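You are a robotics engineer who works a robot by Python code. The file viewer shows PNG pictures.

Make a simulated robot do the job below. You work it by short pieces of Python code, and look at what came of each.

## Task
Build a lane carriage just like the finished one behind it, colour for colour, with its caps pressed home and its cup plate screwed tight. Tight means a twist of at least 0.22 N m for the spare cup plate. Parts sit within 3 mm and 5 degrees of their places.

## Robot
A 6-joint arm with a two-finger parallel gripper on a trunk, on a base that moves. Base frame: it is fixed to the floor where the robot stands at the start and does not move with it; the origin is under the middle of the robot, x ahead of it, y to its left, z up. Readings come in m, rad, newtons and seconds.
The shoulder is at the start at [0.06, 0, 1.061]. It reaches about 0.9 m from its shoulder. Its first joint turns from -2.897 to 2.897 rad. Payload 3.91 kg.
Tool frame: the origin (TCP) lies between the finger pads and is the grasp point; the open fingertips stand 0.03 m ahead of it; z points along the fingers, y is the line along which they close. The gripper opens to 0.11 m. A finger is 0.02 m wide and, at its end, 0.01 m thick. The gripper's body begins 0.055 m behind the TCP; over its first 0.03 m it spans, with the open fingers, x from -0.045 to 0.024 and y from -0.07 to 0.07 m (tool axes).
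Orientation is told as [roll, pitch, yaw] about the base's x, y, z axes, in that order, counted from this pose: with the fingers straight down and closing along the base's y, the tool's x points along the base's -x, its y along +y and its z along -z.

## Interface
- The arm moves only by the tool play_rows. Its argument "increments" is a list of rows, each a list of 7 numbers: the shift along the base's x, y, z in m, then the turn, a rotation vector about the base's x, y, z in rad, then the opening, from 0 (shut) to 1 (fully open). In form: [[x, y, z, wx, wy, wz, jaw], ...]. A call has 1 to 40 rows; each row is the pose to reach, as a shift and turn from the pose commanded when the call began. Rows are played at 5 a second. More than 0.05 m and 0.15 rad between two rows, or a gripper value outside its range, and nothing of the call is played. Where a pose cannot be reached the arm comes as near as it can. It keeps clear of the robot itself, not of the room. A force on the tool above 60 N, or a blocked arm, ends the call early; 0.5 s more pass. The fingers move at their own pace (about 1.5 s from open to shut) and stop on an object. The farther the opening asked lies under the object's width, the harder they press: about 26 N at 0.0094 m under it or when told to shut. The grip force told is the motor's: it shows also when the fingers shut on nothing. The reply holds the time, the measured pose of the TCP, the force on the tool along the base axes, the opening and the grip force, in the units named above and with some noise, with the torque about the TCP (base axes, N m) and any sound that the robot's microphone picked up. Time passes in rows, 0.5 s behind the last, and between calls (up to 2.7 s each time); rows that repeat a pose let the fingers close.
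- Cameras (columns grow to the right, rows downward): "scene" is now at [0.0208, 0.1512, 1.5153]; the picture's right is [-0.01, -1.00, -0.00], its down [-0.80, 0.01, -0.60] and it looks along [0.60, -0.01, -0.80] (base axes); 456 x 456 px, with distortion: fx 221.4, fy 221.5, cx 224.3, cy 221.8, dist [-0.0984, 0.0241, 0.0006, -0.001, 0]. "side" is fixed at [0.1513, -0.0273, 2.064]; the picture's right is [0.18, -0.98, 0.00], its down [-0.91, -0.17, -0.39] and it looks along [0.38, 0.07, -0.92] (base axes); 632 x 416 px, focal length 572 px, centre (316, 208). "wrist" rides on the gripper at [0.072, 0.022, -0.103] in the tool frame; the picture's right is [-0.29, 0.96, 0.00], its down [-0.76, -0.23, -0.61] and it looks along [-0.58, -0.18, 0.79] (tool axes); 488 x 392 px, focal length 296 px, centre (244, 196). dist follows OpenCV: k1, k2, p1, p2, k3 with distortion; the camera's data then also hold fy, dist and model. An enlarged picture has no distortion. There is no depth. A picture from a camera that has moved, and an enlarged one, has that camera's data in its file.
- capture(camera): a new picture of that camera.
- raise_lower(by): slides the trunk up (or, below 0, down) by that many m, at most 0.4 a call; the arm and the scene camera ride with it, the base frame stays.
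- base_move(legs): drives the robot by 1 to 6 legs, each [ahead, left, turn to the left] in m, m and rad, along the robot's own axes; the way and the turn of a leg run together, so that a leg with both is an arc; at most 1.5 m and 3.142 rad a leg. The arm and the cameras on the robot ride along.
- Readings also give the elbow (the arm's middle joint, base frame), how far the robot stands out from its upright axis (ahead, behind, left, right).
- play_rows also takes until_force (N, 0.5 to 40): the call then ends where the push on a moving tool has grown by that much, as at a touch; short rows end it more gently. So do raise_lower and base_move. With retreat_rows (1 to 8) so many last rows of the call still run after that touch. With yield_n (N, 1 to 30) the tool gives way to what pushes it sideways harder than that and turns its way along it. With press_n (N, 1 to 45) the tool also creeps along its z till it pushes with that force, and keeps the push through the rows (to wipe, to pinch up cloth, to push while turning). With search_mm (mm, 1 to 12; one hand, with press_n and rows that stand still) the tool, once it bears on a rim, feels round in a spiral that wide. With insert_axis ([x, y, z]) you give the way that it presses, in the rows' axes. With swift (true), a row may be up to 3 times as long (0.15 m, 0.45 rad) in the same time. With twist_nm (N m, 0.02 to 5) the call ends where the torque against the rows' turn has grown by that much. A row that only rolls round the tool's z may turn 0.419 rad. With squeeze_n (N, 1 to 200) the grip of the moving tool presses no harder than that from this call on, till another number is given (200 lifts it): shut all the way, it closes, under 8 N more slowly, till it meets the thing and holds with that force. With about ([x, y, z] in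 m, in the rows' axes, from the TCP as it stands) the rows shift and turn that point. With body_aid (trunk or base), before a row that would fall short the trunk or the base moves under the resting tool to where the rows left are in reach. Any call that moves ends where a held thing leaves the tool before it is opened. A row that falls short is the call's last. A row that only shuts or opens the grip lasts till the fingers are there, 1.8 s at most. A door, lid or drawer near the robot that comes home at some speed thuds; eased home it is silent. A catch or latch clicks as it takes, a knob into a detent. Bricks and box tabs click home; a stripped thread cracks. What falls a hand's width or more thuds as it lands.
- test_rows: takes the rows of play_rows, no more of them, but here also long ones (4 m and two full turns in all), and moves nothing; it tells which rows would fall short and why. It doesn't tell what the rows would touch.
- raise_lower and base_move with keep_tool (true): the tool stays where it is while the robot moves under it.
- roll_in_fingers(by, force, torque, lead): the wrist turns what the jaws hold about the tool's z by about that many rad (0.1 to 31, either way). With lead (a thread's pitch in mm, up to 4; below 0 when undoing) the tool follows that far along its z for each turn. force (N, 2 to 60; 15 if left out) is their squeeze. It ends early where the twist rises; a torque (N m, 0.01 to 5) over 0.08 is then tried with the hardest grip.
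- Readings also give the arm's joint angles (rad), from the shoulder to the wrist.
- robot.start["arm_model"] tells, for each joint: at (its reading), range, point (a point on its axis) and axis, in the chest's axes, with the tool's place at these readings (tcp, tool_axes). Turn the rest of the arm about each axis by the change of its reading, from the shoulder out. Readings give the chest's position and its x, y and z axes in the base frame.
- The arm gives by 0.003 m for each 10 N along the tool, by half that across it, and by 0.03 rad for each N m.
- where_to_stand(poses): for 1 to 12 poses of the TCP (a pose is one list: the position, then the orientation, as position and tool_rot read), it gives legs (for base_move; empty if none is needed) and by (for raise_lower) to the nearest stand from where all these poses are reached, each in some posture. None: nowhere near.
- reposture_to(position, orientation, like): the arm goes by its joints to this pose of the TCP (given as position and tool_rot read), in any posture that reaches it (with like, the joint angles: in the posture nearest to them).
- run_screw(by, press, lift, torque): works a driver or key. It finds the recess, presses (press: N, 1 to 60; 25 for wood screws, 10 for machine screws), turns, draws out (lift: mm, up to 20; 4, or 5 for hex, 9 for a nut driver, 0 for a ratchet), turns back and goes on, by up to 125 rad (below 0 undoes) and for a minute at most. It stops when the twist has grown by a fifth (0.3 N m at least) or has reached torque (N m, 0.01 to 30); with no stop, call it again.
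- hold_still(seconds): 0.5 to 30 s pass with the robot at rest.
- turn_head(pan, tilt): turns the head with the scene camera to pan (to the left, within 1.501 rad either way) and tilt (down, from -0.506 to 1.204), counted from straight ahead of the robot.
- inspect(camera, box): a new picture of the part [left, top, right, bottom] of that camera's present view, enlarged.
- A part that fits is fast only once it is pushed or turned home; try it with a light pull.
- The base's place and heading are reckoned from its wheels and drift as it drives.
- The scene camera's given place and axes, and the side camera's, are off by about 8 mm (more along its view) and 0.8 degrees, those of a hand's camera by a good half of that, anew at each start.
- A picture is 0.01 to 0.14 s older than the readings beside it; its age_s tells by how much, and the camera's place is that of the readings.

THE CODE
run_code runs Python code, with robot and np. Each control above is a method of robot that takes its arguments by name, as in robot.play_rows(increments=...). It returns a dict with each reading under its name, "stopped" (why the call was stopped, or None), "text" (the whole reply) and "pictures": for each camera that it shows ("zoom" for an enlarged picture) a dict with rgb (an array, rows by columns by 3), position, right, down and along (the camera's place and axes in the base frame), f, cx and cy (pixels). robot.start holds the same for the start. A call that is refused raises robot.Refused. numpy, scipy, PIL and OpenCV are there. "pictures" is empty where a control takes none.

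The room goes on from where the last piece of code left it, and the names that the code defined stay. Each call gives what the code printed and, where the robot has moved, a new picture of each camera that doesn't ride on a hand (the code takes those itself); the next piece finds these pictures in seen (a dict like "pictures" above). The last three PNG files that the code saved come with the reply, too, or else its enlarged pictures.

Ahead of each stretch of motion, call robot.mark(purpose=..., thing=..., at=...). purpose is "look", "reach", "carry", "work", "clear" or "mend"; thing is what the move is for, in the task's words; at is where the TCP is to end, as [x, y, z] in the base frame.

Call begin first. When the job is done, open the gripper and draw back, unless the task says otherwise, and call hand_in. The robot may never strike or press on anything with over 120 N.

Request:
begin()

```text
The code runs in /workdir/runs/start0.
time_s: 0.0
position: [0.2732, -0.346, 1.1191]
tool_rot: [0.0, 0.001, 0.0]
wrist_force: [-0.2, 0.2, -1.0]
moment: [0.01, 0.0, 0.01]
width: 0.1102
gripper_force: 0.1
joint angles: [1.019, 0.309, 0.0, 1.45, 0.0, 1.381, -1.019]
elbow: [0.1059, -0.0698, 1.4159]
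trunk travel left (down, up): [-0.501, 0.089]
robot x, y, heading: [-0.0006, -0.0003, 0.002]
stands out: [0.326, 0.296, 0.296, 0.417]
chest position: [0.0003, 0.0009, 1.0612]
chest axes: [[1.0, 0.0, -0.0001], [0.0, 1.0, 0.0002], [0.0001, -0.0002, 1.0]]
head pan, tilt: [-0.014, 0.923]
at 0 s; pictures: scene, side
```

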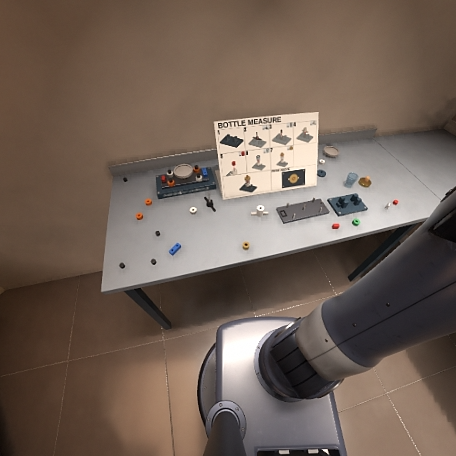

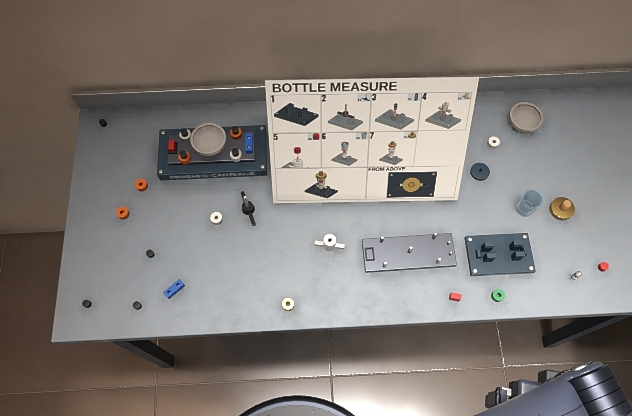

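```python
from PIL import Image
import json
print(robot.start.keys())
print(robot.start['arm_model'])
def save(r, name, key='zoom', scale=1):
    p=r['pictures'][key]
    im=Image.fromarray(np.asarray(p['rgb']).astype(np.uint8))
    if scale!=1: im=im.resize((int(im.width*scale),int(im.height*scale)),Image.LANCZOS)
    im.save(name)
    print(name, im.size, {k:v for k,v in p.items() if k!='rgb'})
    return p
Z={}
Z['model']=save(robot.inspect(camera='side',box=[150,100,280,190]),'a.png')
Z['base']=save(robot.inspect(camera='side',box=[350,210,470,290]),'b.png')
Z['model_sc']=save(robot.inspect(camera='scene',box=[148,145,224,215]),'c.png')
```

```text
dict_keys(['stopped', 'text', 'time_s', 'position', 'tool_rot', 'wrist_force', 'moment', 'width', 'gripper_force', 'joint angles', 'elbow', 'trunk travel left (down, up)', 'robot x, y, heading', 'stands out', 'chest position', 'chest axes', 'head pan, tilt', 'pictures', 'arm_model'])
{'at': [1.02014, 0.30927, 0.0, 1.45107, 0.0, 1.38125, -1.01997], 'range': [[-2.86234, 2.86234], [-1.46608, 2.05949], [0.0, 0.0], [0.03491, 2.6529], [-2.86234, 2.86234], [-2.00713, 2.00713], [-3.00197, 3.00197]], 'point': [[0.0599, 0.0002, -0.1655], [0.0599, 0.0002, 0.0002], [0.0772, -0.0281, 0.1042], [0.1028, -0.0697, 0.3561], [0.1551, -0.1549, 0.3064], [0.2726, -0.3461, 0.2634], [0.2726, -0.3462, 0.1934]], 'axis': [[0.0001, -0.0002, -1.0], [0.8522, 0.5233, 0.0], [0.0, 0.0, 0.0], [0.8522, 0.5233, 0.0], [0.5139, -0.8369, -0.1881], [0.8522, 0.5233, -0.0001], [0.0001, -0.0003, -1.0]], 'slides': [False, False, False, False, False, False, False], 'tcp': [0.2726, -0.3462, 0.0584], 'tool_axes': [[-1.0, 0.0001, -0.0001], [0.0001, 1.0, -0.0003], [0.0001, -0.0003, -1.0]]}
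a.png (632, 416) {'position': array([ 0.1513, -0.0273,  2.064 ]), 'right': array([ 0.1841, -0.9829,  0.    ]), 'down': array([-0.9068, -0.1699, -0.3859]), 'along': array([ 0.3793,  0.0711, -0.9225]), 'f': 2641.5, 'cx': 782.8, 'cy': 499.2, 'age_s': 0.086}
b.png (632, 416) {'position': array([ 0.1513, -0.0273,  2.064 ]), 'right': array([ 0.1841, -0.9829,  0.    ]), 'down': array([-0.9068, -0.1699, -0.3859]), 'along': array([ 0.3793,  0.0711, -0.9225]), 'f': 2971.7, 'cx': -172.8, 'cy': -10.4, 'age_s': 0.086}
c.png (456, 456) {'position': array([0.0208, 0.1512, 1.5153]), 'right': array([-1.470e-02, -9.999e-01, -2.000e-04]), 'down': array([-0.7976,  0.0119, -0.6031]), 'along': array([ 0.603 , -0.0087, -0.7977]), 'f': 1298.4, 'cx': 457.5, 'cy': 478.4, 'age_s': 0.102}
at 0 s; pictures: a.png, b.png, c.png
```

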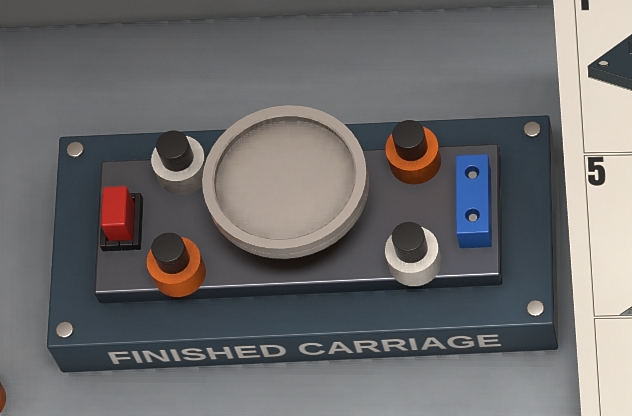

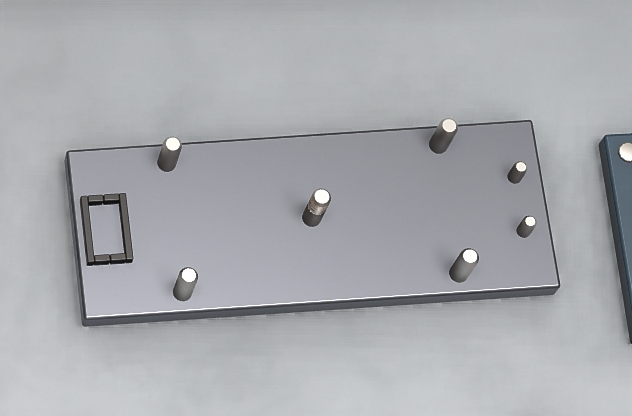

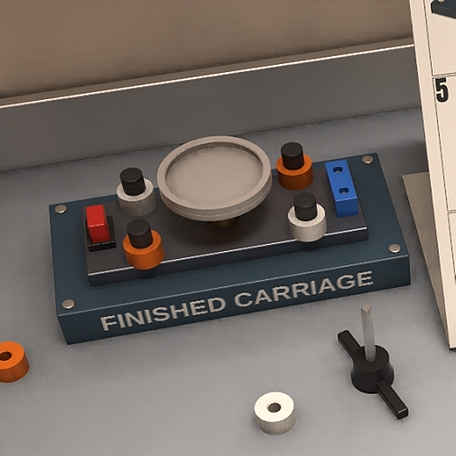

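```python
Z['m2']=save(robot.inspect(camera='scene',box=[165,160,205,195]),'a.png',scale=2)
Z['left']=save(robot.inspect(camera='side',box=[70,165,310,323]),'b.png',scale=2)
Z['right']=save(robot.inspect(camera='side',box=[420,90,632,230]),'c.png',scale=2)
```

```text
a.png (912, 912) {'position': array([0.0208, 0.1512, 1.5153]), 'right': array([-1.470e-02, -9.999e-01, -2.000e-04]), 'down': array([-0.7976,  0.0119, -0.6031]), 'along': array([ 0.603 , -0.0087, -0.7977]), 'f': 2476.1, 'cx': 672.0, 'cy': 728.4, 'age_s': 0.102}
b.png (1264, 832) {'position': array([ 0.1513, -0.0273,  2.064 ]), 'right': array([ 0.1841, -0.9829,  0.    ]), 'down': array([-0.9068, -0.1699, -0.3859]), 'along': array([ 0.3793,  0.0711, -0.9225]), 'f': 1504.6, 'cx': 647.7, 'cy': 113.2, 'age_s': 0.086}
c.png (1264, 832) {'position': array([ 0.1513, -0.0273,  2.064 ]), 'right': array([ 0.1841, -0.9829,  0.    ]), 'down': array([-0.9068, -0.1699, -0.3859]), 'along': array([ 0.3793,  0.0711, -0.9225]), 'f': 1698.1, 'cx': -307.0, 'cy': 350.6, 'age_s': 0.086}
at 0 s; pictures: a.png, b.png, c.png
```

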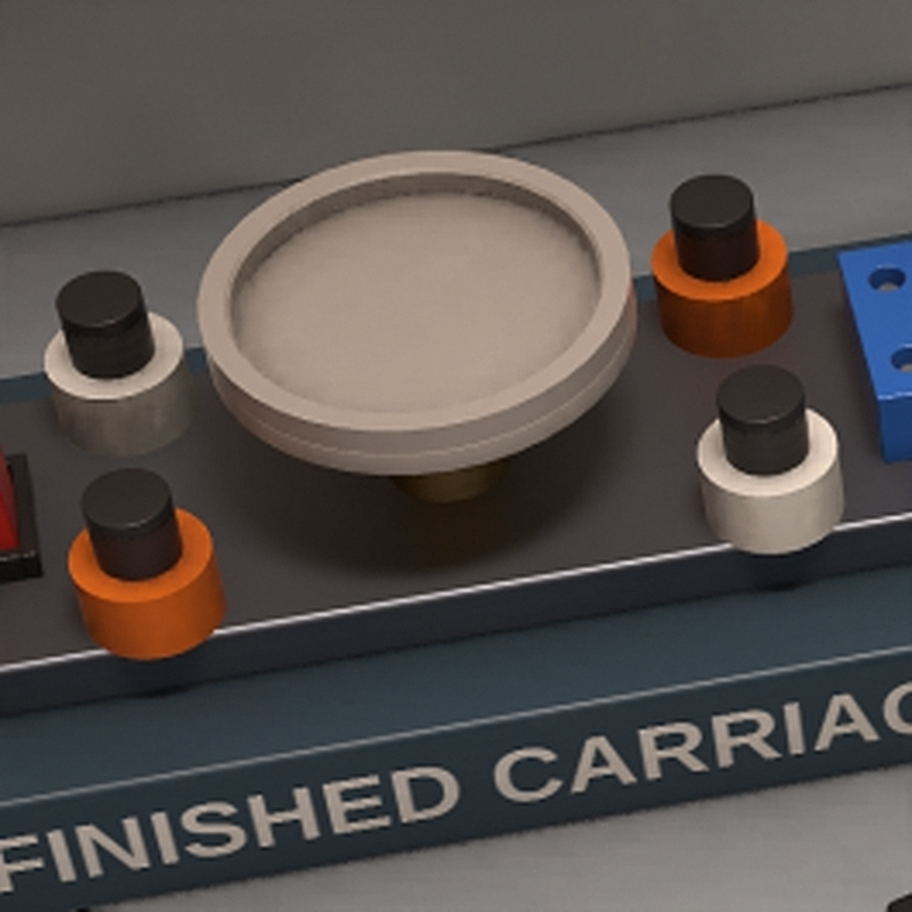

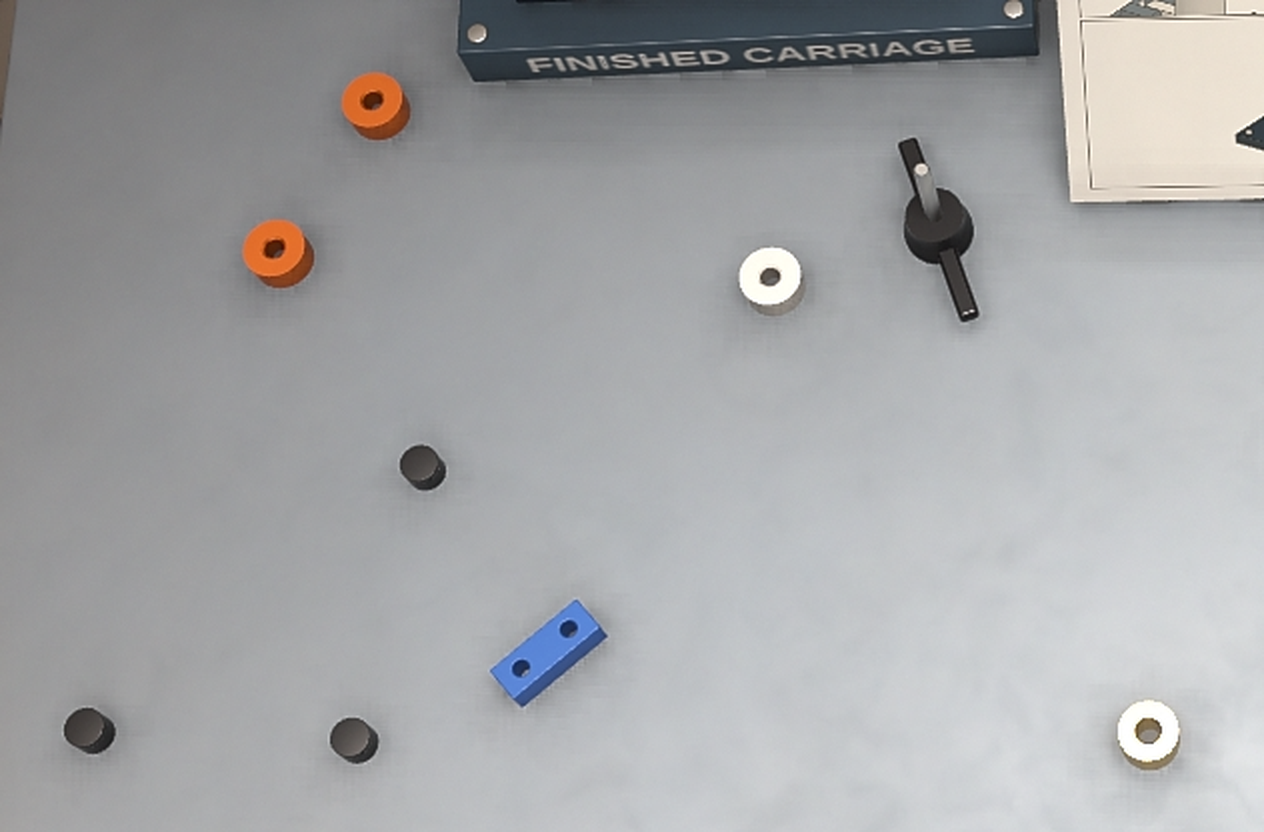

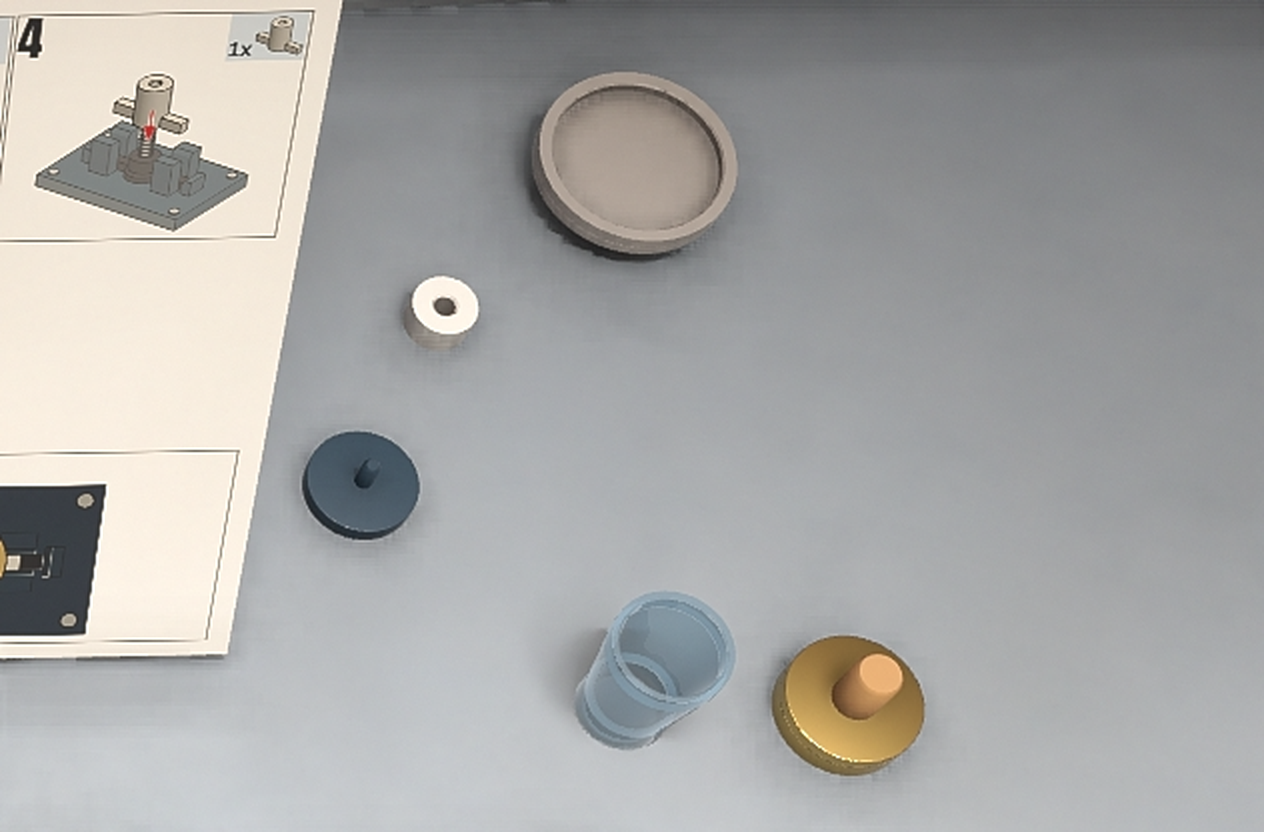

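```python
Z['r2']=save(robot.inspect(camera='side',box=[430,210,632,330]),'a.png',scale=2)
Z['sheet']=save(robot.inspect(camera='side',box=[260,70,485,210]),'b.png',scale=2)
Z['scr']=save(robot.inspect(camera='scene',box=[300,120,456,260]),'c.png',scale=2)
```

```text
a.png (1264, 832) {'position': array([ 0.1513, -0.0273,  2.064 ]), 'right': array([ 0.1841, -0.9829,  0.    ]), 'down': array([-0.9068, -0.1699, -0.3859]), 'along': array([ 0.3793,  0.0711, -0.9225]), 'f': 1788.0, 'cx': -356.7, 'cy': 14.0, 'age_s': 0.086}
b.png (1264, 832) {'position': array([ 0.1513, -0.0273,  2.064 ]), 'right': array([ 0.1841, -0.9829,  0.    ]), 'down': array([-0.9068, -0.1699, -0.3859]), 'along': array([ 0.3793,  0.0711, -0.9225]), 'f': 1605.2, 'cx': 157.3, 'cy': 399.0, 'age_s': 0.086}
c.png (912, 912) {'position': array([0.0208, 0.1512, 1.5153]), 'right': array([-1.470e-02, -9.999e-01, -2.000e-04]), 'down': array([-0.7976,  0.0119, -0.6031]), 'along': array([ 0.603 , -0.0087, -0.7977]), 'f': 558.5, 'cx': -193.9, 'cy': 317.9, 'age_s': 0.102}
at 0 s; pictures: a.png, b.png, c.png
```

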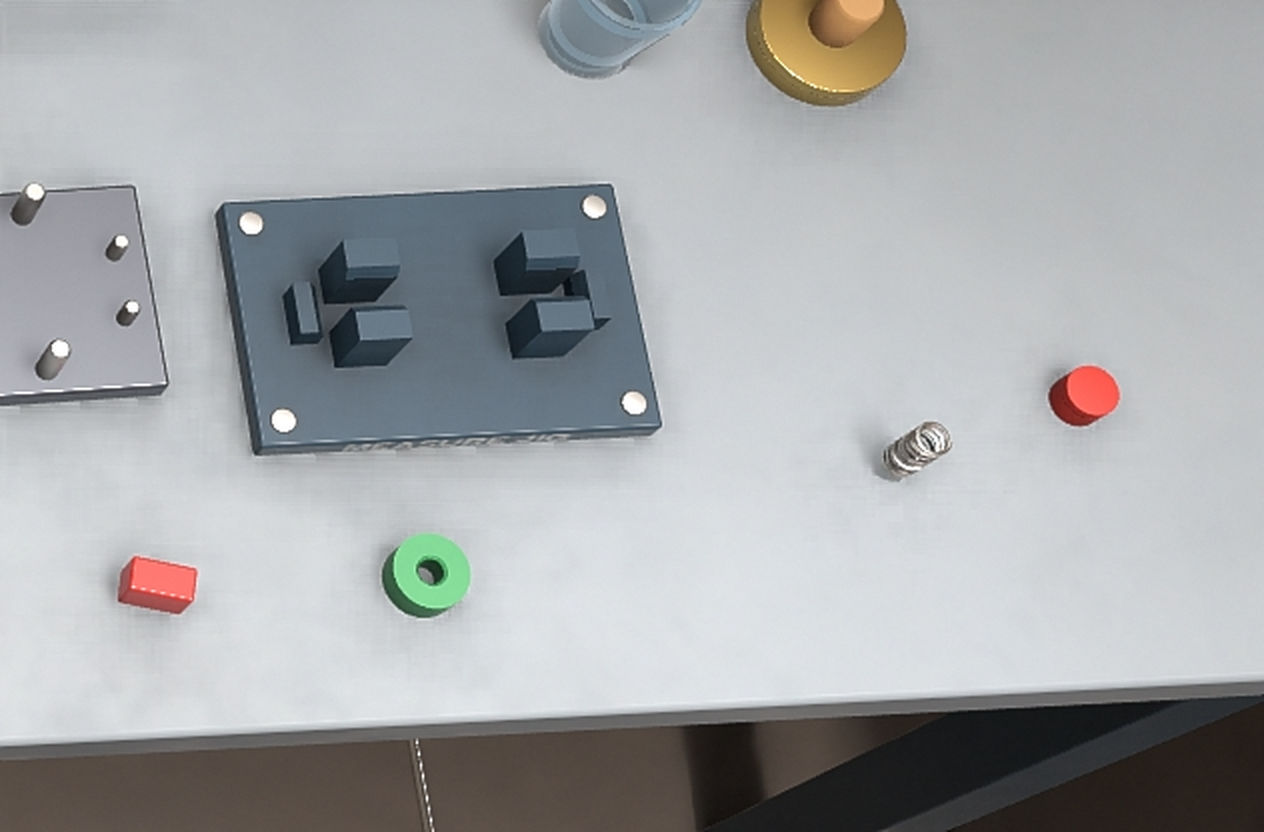

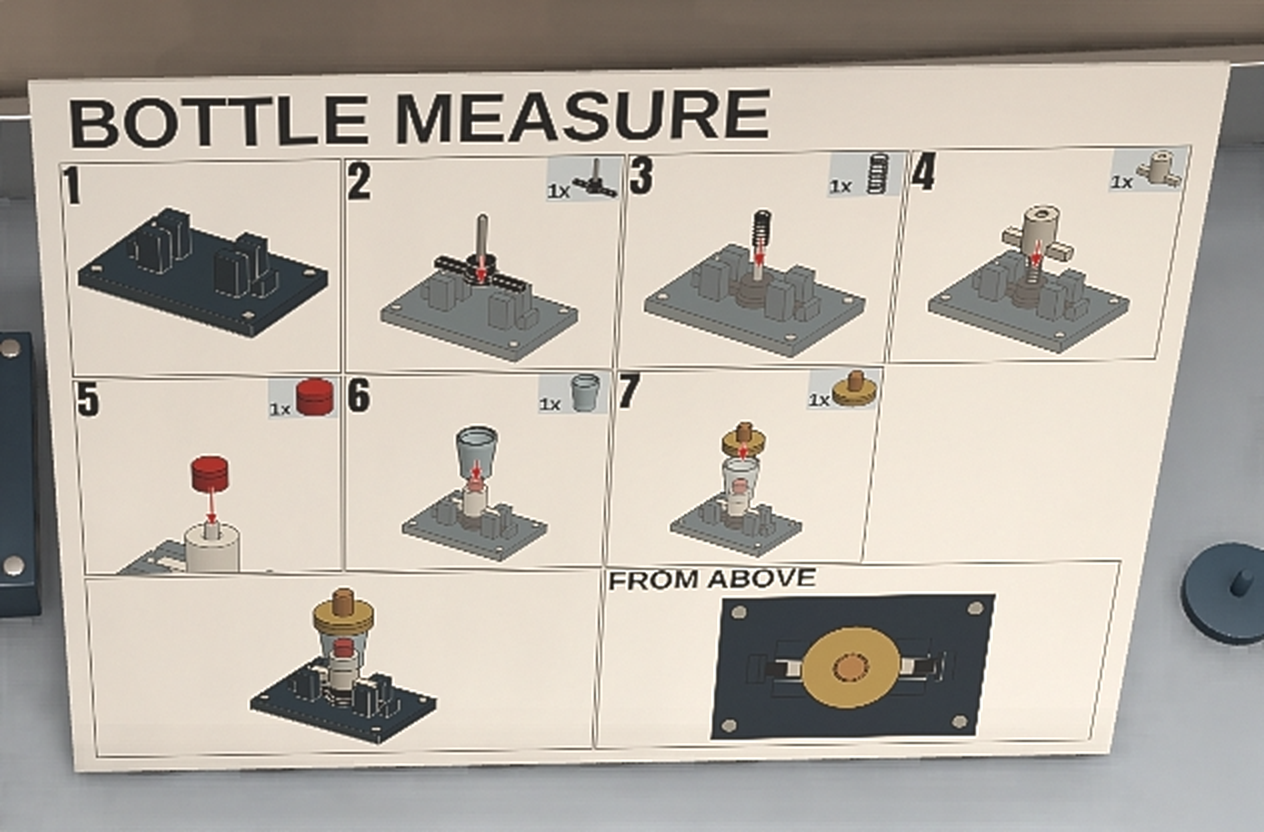

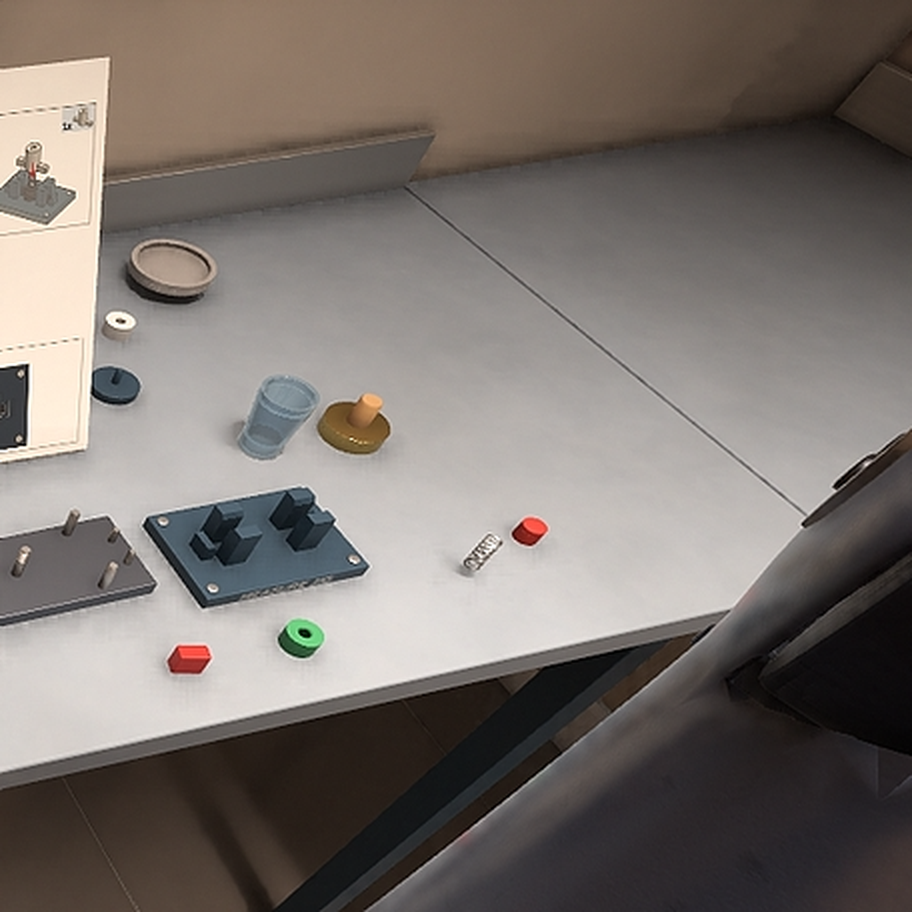

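```python
side_px={'o1':(141,185),'o2':(123,213),'w1':(216,218),'w2':(494,142),'c1':(150,254),'c2':(137,306),'c3':(87,304),'c4':(103,123),'blue':(174,289),'brass':(288,304),'red':(455,297),'cup':(526,117)}
scene_px={'o1':(149,202),'o2':(139,216),'w1':(193,210),'w2':(322,161),'c1':(157,233),'c2':(153,262),'c3':(122,266),'c4':(125,179),'blue':(175,249),'brass':(246,245),'red':(336,226),'cup':(331,151)}
ZS={};ZC={}
for k,(u,v) in side_px.items():
    ZS[k]=robot.inspect(camera='side',box=[u-38,v-25,u+38,v+25])['pictures']['zoom']
for k,(u,v) in scene_px.items():
    ZC[k]=robot.inspect(camera='scene',box=[u-16,v-16,u+16,v+16])['pictures']['zoom']
def mont(ps,name,cols,crop=None):
    ims=[np.asarray(p['rgb']).astype(np.uint8) for p in ps]
    if crop: ims=[i[crop[1]:crop[3],crop[0]:crop[2]] for i in ims]
    while len(ims)%cols: ims.append(ims[0]*0)
    Image.fromarray(np.vstack([np.hstack(ims[i:i+cols]) for i in range(0,len(ims),cols)])).save(name)
ks=list(side_px)
mont([ZS[k] for k in ks],'a.png',4,crop=(116,8,516,408))
mont([ZC[k] for k in ks],'b.png',4,crop=(28,28,428,428))
for k in ks: print(k,[ZS[k][q] for q in ('f','cx','cy')],[ZC[k][q] for q in ('f','cx','cy')])
```

```text
o1 [4752.3, 1771.3, 399.3] [3033.2, 1274.1, 504.1]
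o2 [4752.3, 1920.9, 166.4] [3016.5, 1408.2, 309.1]
w1 [4752.3, 1147.6, 124.8] [3075.9, 664.6, 392.3]
w2 [4752.3, -1164.2, 756.8] [2881.1, -1084.1, 1044.8]
c1 [4752.3, 1696.4, -174.5] [3067.3, 1170.6, 71.0]
c2 [4752.3, 1804.5, -606.9] [3024.9, 1216.3, -329.8]
c3 [4752.3, 2220.3, -590.3] [2919.7, 1611.7, -370.1]
c4 [4752.3, 2087.3, 914.8] [2927.5, 1573.3, 809.2]
blue [4752.3, 1496.8, -465.6] [3075.9, 918.3, -153.0]
brass [4752.3, 548.8, -590.3] [3075.9, -75.2, -95.8]
red [4752.3, -839.9, -532.1] [2911.9, -1284.2, 171.4]
cup [4752.3, -1430.3, 964.7] [2821.6, -1184.3, 1165.3]
at 0 s; pictures: a.png, b.png
```

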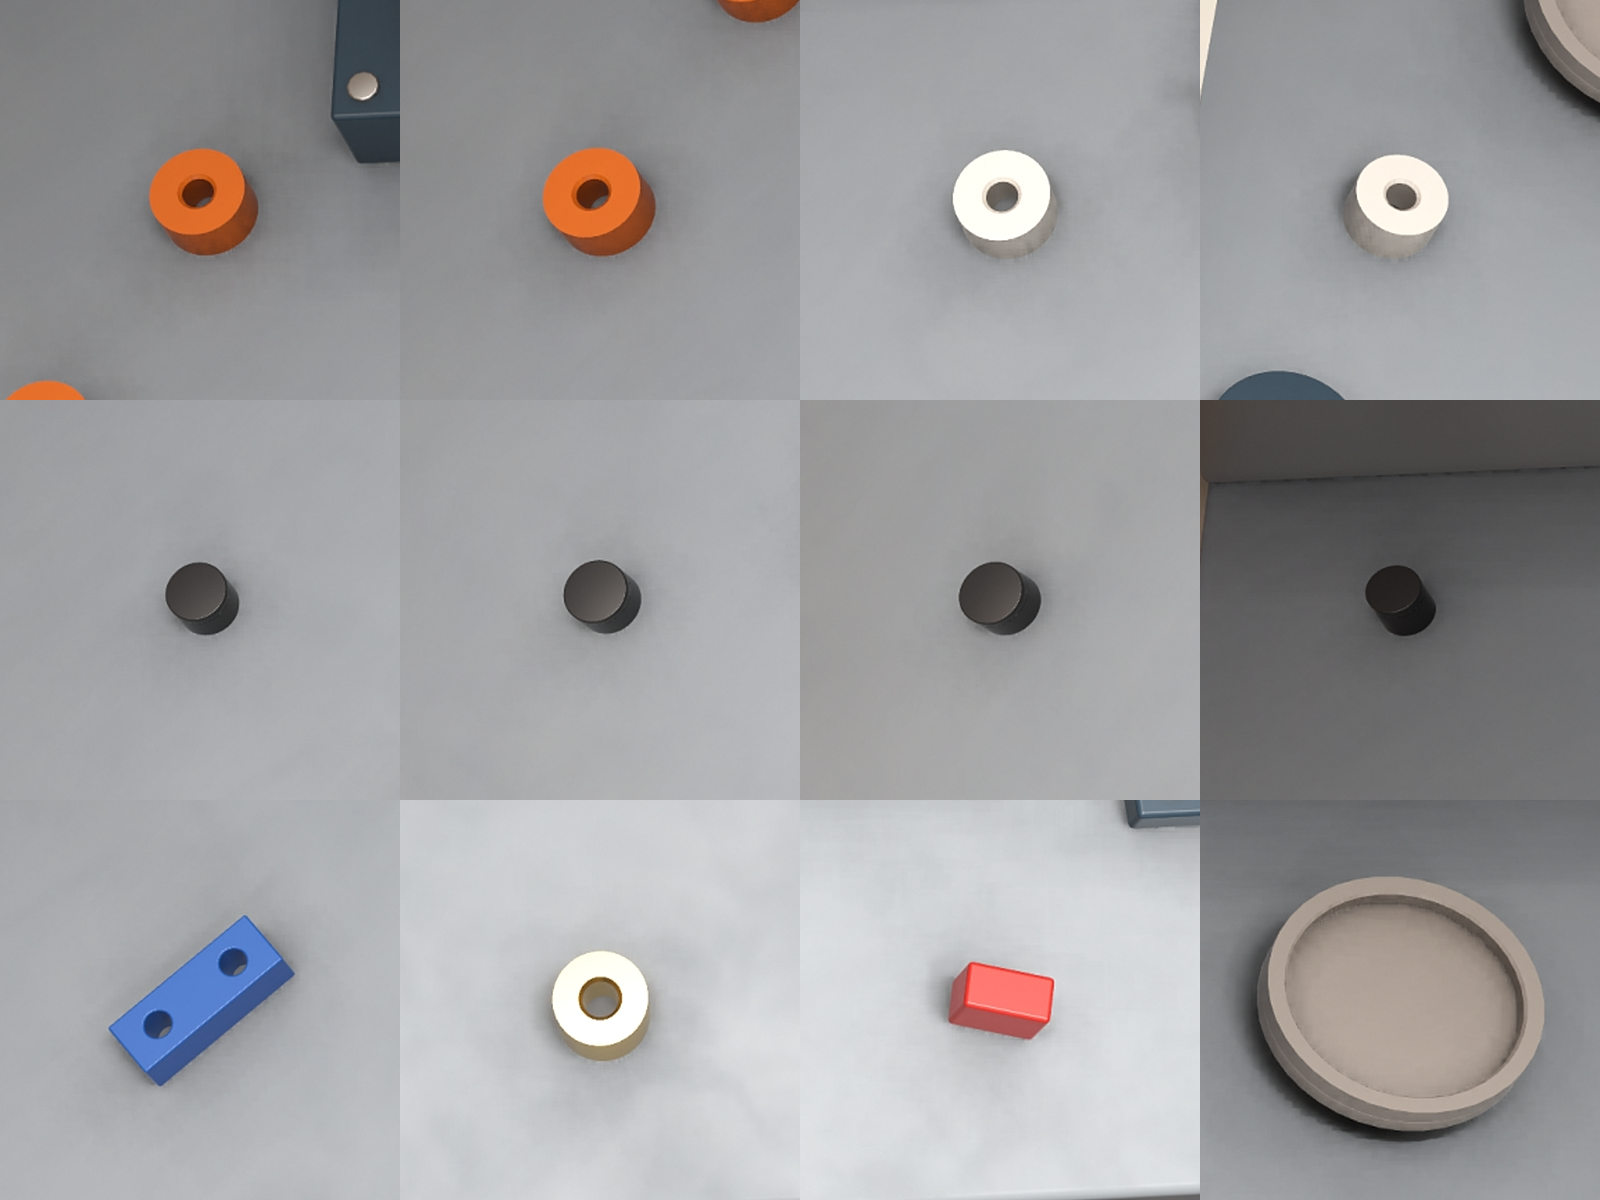

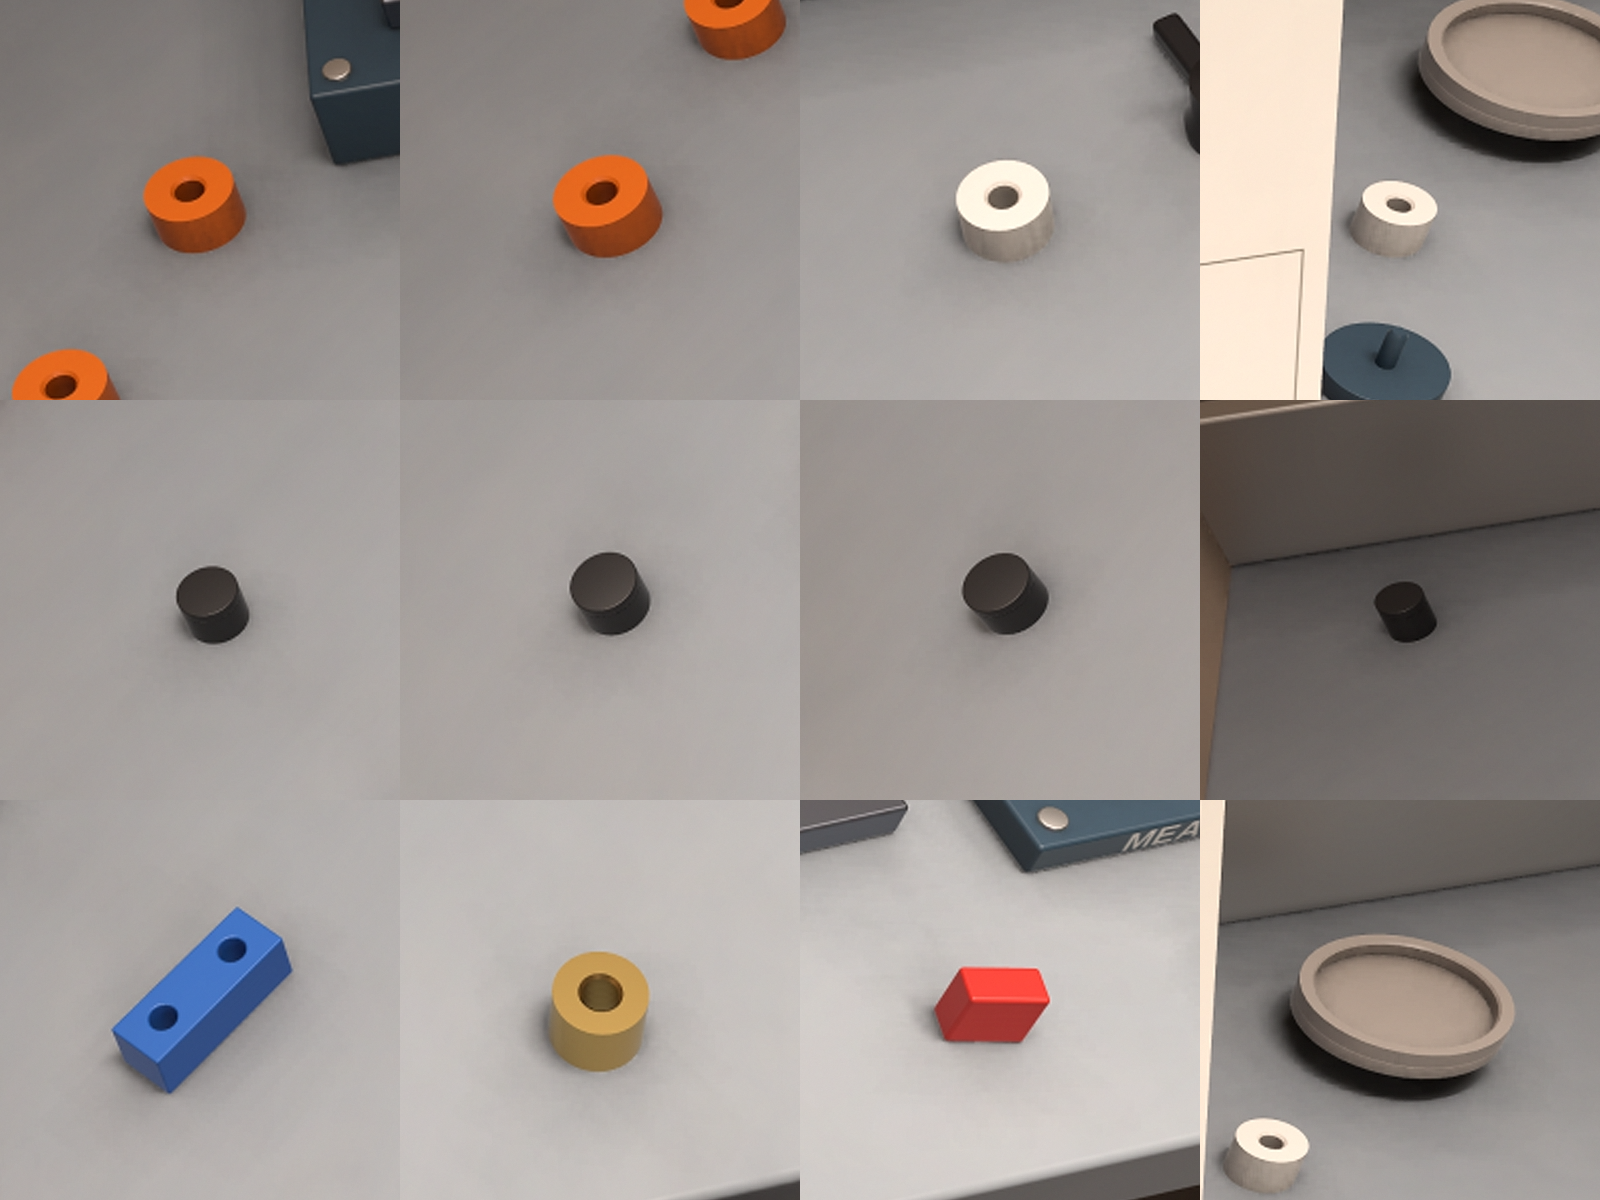

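```python
def ray(p,u,v):
    d=np.array(p['along'])+np.array(p['right'])*(u-p['cx'])/p['f']+np.array(p['down'])*(v-p['cy'])/p['f']
    return np.array(p['position']),d/np.linalg.norm(d)
def tri(rays):
    A=np.zeros((3,3));b=np.zeros(3)
    for o,d in rays:
        M=np.eye(3)-np.outer(d,d);A+=M;b+=M@o
    X=np.linalg.solve(A,b)
    return X,[np.linalg.norm(np.cross(X-o,d)) for o,d in rays]
def onz(r,z):
    o,d=r;return o+d*(z-o[2])/d[2]
obs={'o1':('o1',(197,192),(189,189)),'o2':('o2',(191.5,192.5),(200.5,190.5)),'w1':('w1',(201.5,195),(203,195)),'w2':('w2',(202,194.5),(199.5,203.5)),
'c1':('c1',(196.5,191),(208,190.5)),'c2':('c2',(195.5,191.5),(203.5,182)),'c3':('c3',(191,192),(197.5,183)),'c4':('c4',(194.5,189),(199,198)),
'b1':('blue',(158,224),(162.5,217)),'b2':('blue',(233,161),(231.5,149)),'brass':('brass',(200.5,198),(200.5,192)),
'r1':('red',(169,162),(161,167)),'r2':('red',(254,178),(239,169)),'r3':('red',(251,222),(250,201)),'r4':('red',(165,206),(171,200)),'cup':('cup',(205.5,194),(206,196))}
RS={};RC={}
for k,(im,a,b) in obs.items():
    RS[k]=ray(ZS[im],a[0]+116,a[1]+8);RC[k]=ray(ZC[im],b[0]+28,b[1]+28)
    X,e=tri([RS[k],RC[k]]);print(k,X.round(4),np.round(e,4))
Z['base_sc']=save(robot.inspect(camera='scene',box=[272,182,332,242]),'a.png',scale=2)
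Z['base']=save(robot.inspect(camera='side',box=[357,217,463,287]),'b.png',scale=2)
r=robot.capture(camera='wrist');W0=save(r,'c.png','wrist',2)
print(r['text'])
```

```text
o1 [0.6303 0.4648 0.8586] [0.0121 0.0121]
o2 [0.5548 0.4851 0.8602] [0.0117 0.0117]
w1 [0.5779 0.2729 0.8638] [0.0097 0.0097]
w2 [ 0.8903 -0.3317  0.8573] [0.0103 0.0103]
c1 [0.4703 0.3947 0.8659] [0.0099 0.0099]
c2 [0.3528 0.3868 0.8726] [0.0087 0.0087]
c3 [0.3399 0.4938 0.8665] [0.0104 0.0104]
c4 [0.7797 0.6089 0.8498] [0.0145 0.0145]
b1 [0.3914 0.3275 0.8746] [0.0082 0.0082]
b2 [0.4109 0.3135 0.8734] [0.0083 0.0083]
brass [0.4113 0.0769 0.875 ] [0.0058 0.0058]
r1 [ 0.4993 -0.2589  0.8695] [0.0059 0.0059]
r2 [ 0.4993 -0.281   0.8683] [0.006 0.006]
r3 [ 0.4882 -0.2809  0.868 ] [0.0055 0.0055]
r4 [ 0.4881 -0.2588  0.8689] [0.0054 0.0054]
cup [ 0.9696 -0.4034  0.8647] [0.0111 0.0111]
a.png (912, 912) {'position': array([0.0208, 0.1512, 1.5153]), 'right': array([-1.470e-02, -9.999e-01, -2.000e-04]), 'down': array([-0.7976,  0.0119, -0.6031]), 'along': array([ 0.603 , -0.0087, -0.7977]), 'f': 1608.2, 'cx': -348.7, 'cy': 301.4, 'age_s': 0.102}
b.png (1264, 832) {'position': array([ 0.1513, -0.0273,  2.064 ]), 'right': array([ 0.1841, -0.9829,  0.    ]), 'down': array([-0.9068, -0.1699, -0.3859]), 'along': array([ 0.3793,  0.0711, -0.9225]), 'f': 3396.2, 'cx': -242.6, 'cy': -53.5, 'age_s': 0.086}
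c.png (976, 784) {'position': array([ 0.2022, -0.3272,  1.2219]), 'right': array([ 0.2899,  0.957 , -0.002 ]), 'down': array([ 0.7602, -0.229 ,  0.608 ]), 'along': array([ 0.5815, -0.1777, -0.794 ]), 'f': 296.3, 'cx': 244.0, 'cy': 196.0, 'age_s': 0.088}
taken
at 0 s; pictures: a.png, b.png, c.png
```

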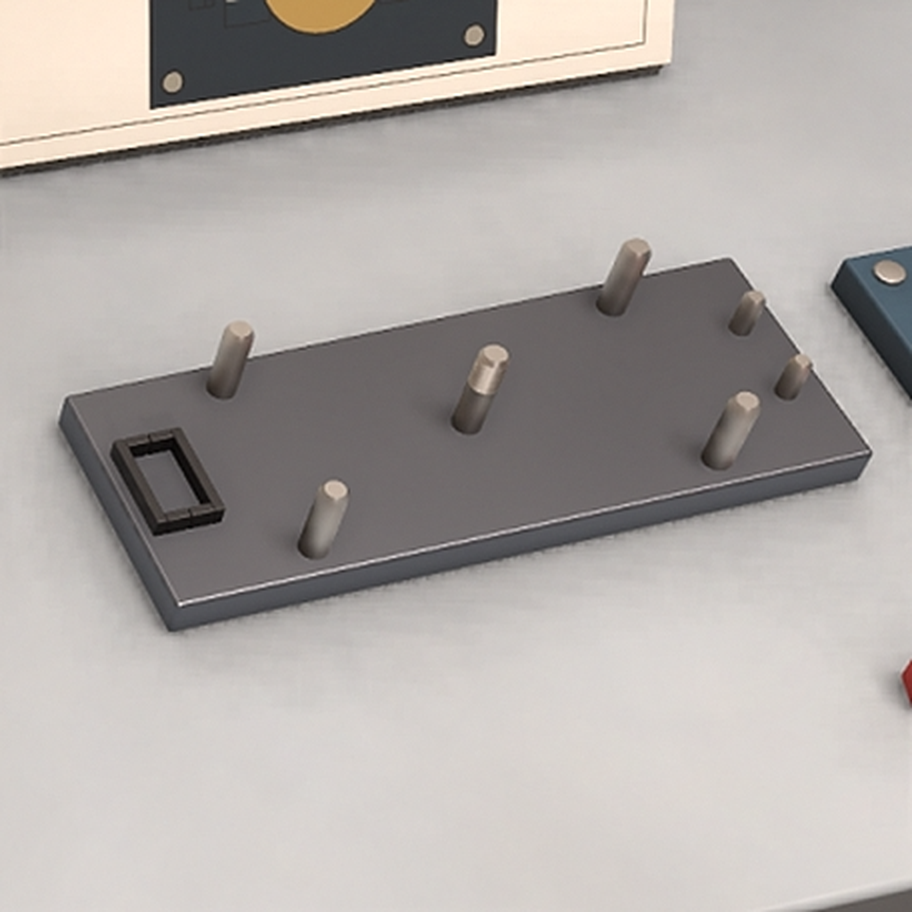

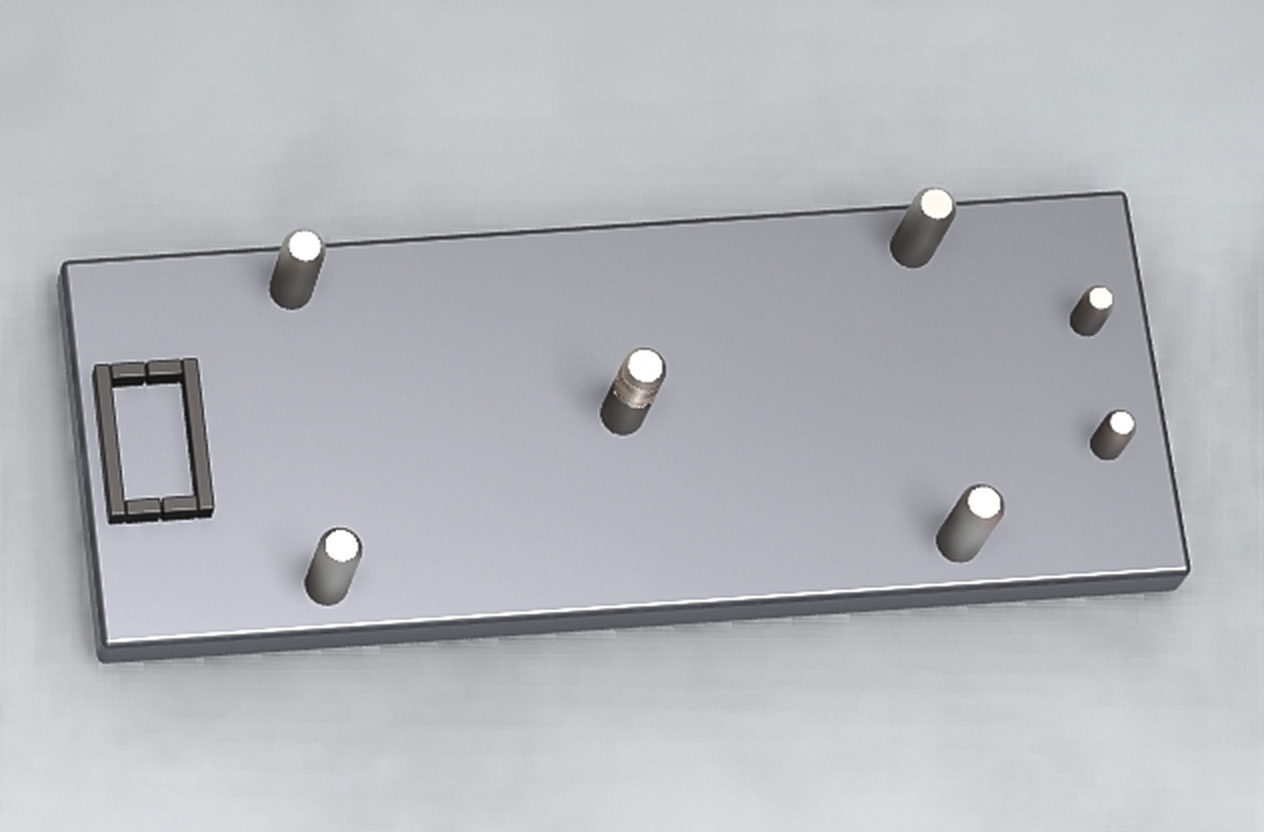

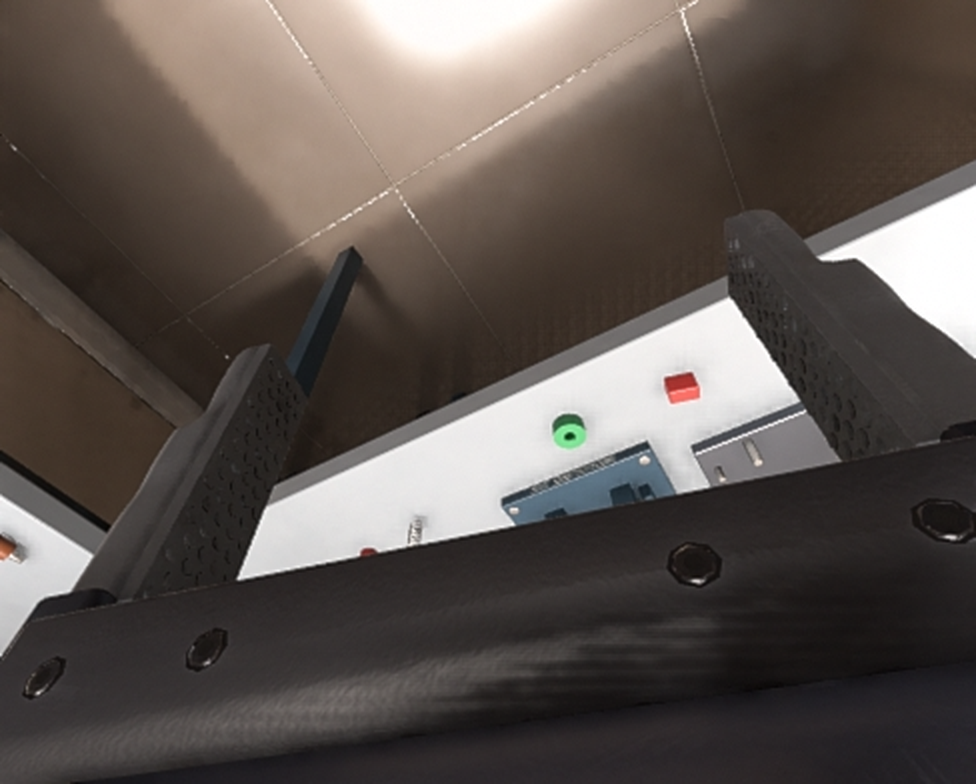

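```python
r=robot.inspect(camera='wrist',box=[240,150,420,294]);Z['w0']=save(r,'a.png',scale=3);print(r.keys());print(r['text'])
Z['jig_sc']=save(robot.inspect(camera='scene',box=[322,182,378,238]),'b.png',scale=2)
Z['jig_s']=save(robot.inspect(camera='side',box=[430,224,560,310]),'c.png',scale=2)
```

```text
a.png (1464, 1176) {'position': array([ 0.2022, -0.3272,  1.2219]), 'right': array([ 0.2899,  0.957 , -0.002 ]), 'down': array([ 0.7602, -0.229 ,  0.608 ]), 'along': array([ 0.5815, -0.1777, -0.794 ]), 'f': 803.3, 'cx': 10.8, 'cy': 125.5, 'age_s': 0.088}
dict_keys(['stopped', 'text', '2.71 times; it has an f, cx and cy of its own', 'pictures'])
2.71 times; it has an f, cx and cy of its own
b.png (912, 912) {'position': array([0.0208, 0.1512, 1.5153]), 'right': array([-1.470e-02, -9.999e-01, -2.000e-04]), 'down': array([-0.7976,  0.0119, -0.6031]), 'along': array([ 0.603 , -0.0087, -0.7977]), 'f': 1622.5, 'cx': -731.2, 'cy': 319.7, 'age_s': 0.102}
c.png (1264, 832) {'position': array([ 0.1513, -0.0273,  2.064 ]), 'right': array([ 0.1841, -0.9829,  0.    ]), 'down': array([-0.9068, -0.1699, -0.3859]), 'along': array([ 0.3793,  0.0711, -0.9225]), 'f': 2764.3, 'cx': -549.9, 'cy': -77.4, 'age_s': 0.086}
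at 0 s; pictures: a.png, b.png, c.png
```

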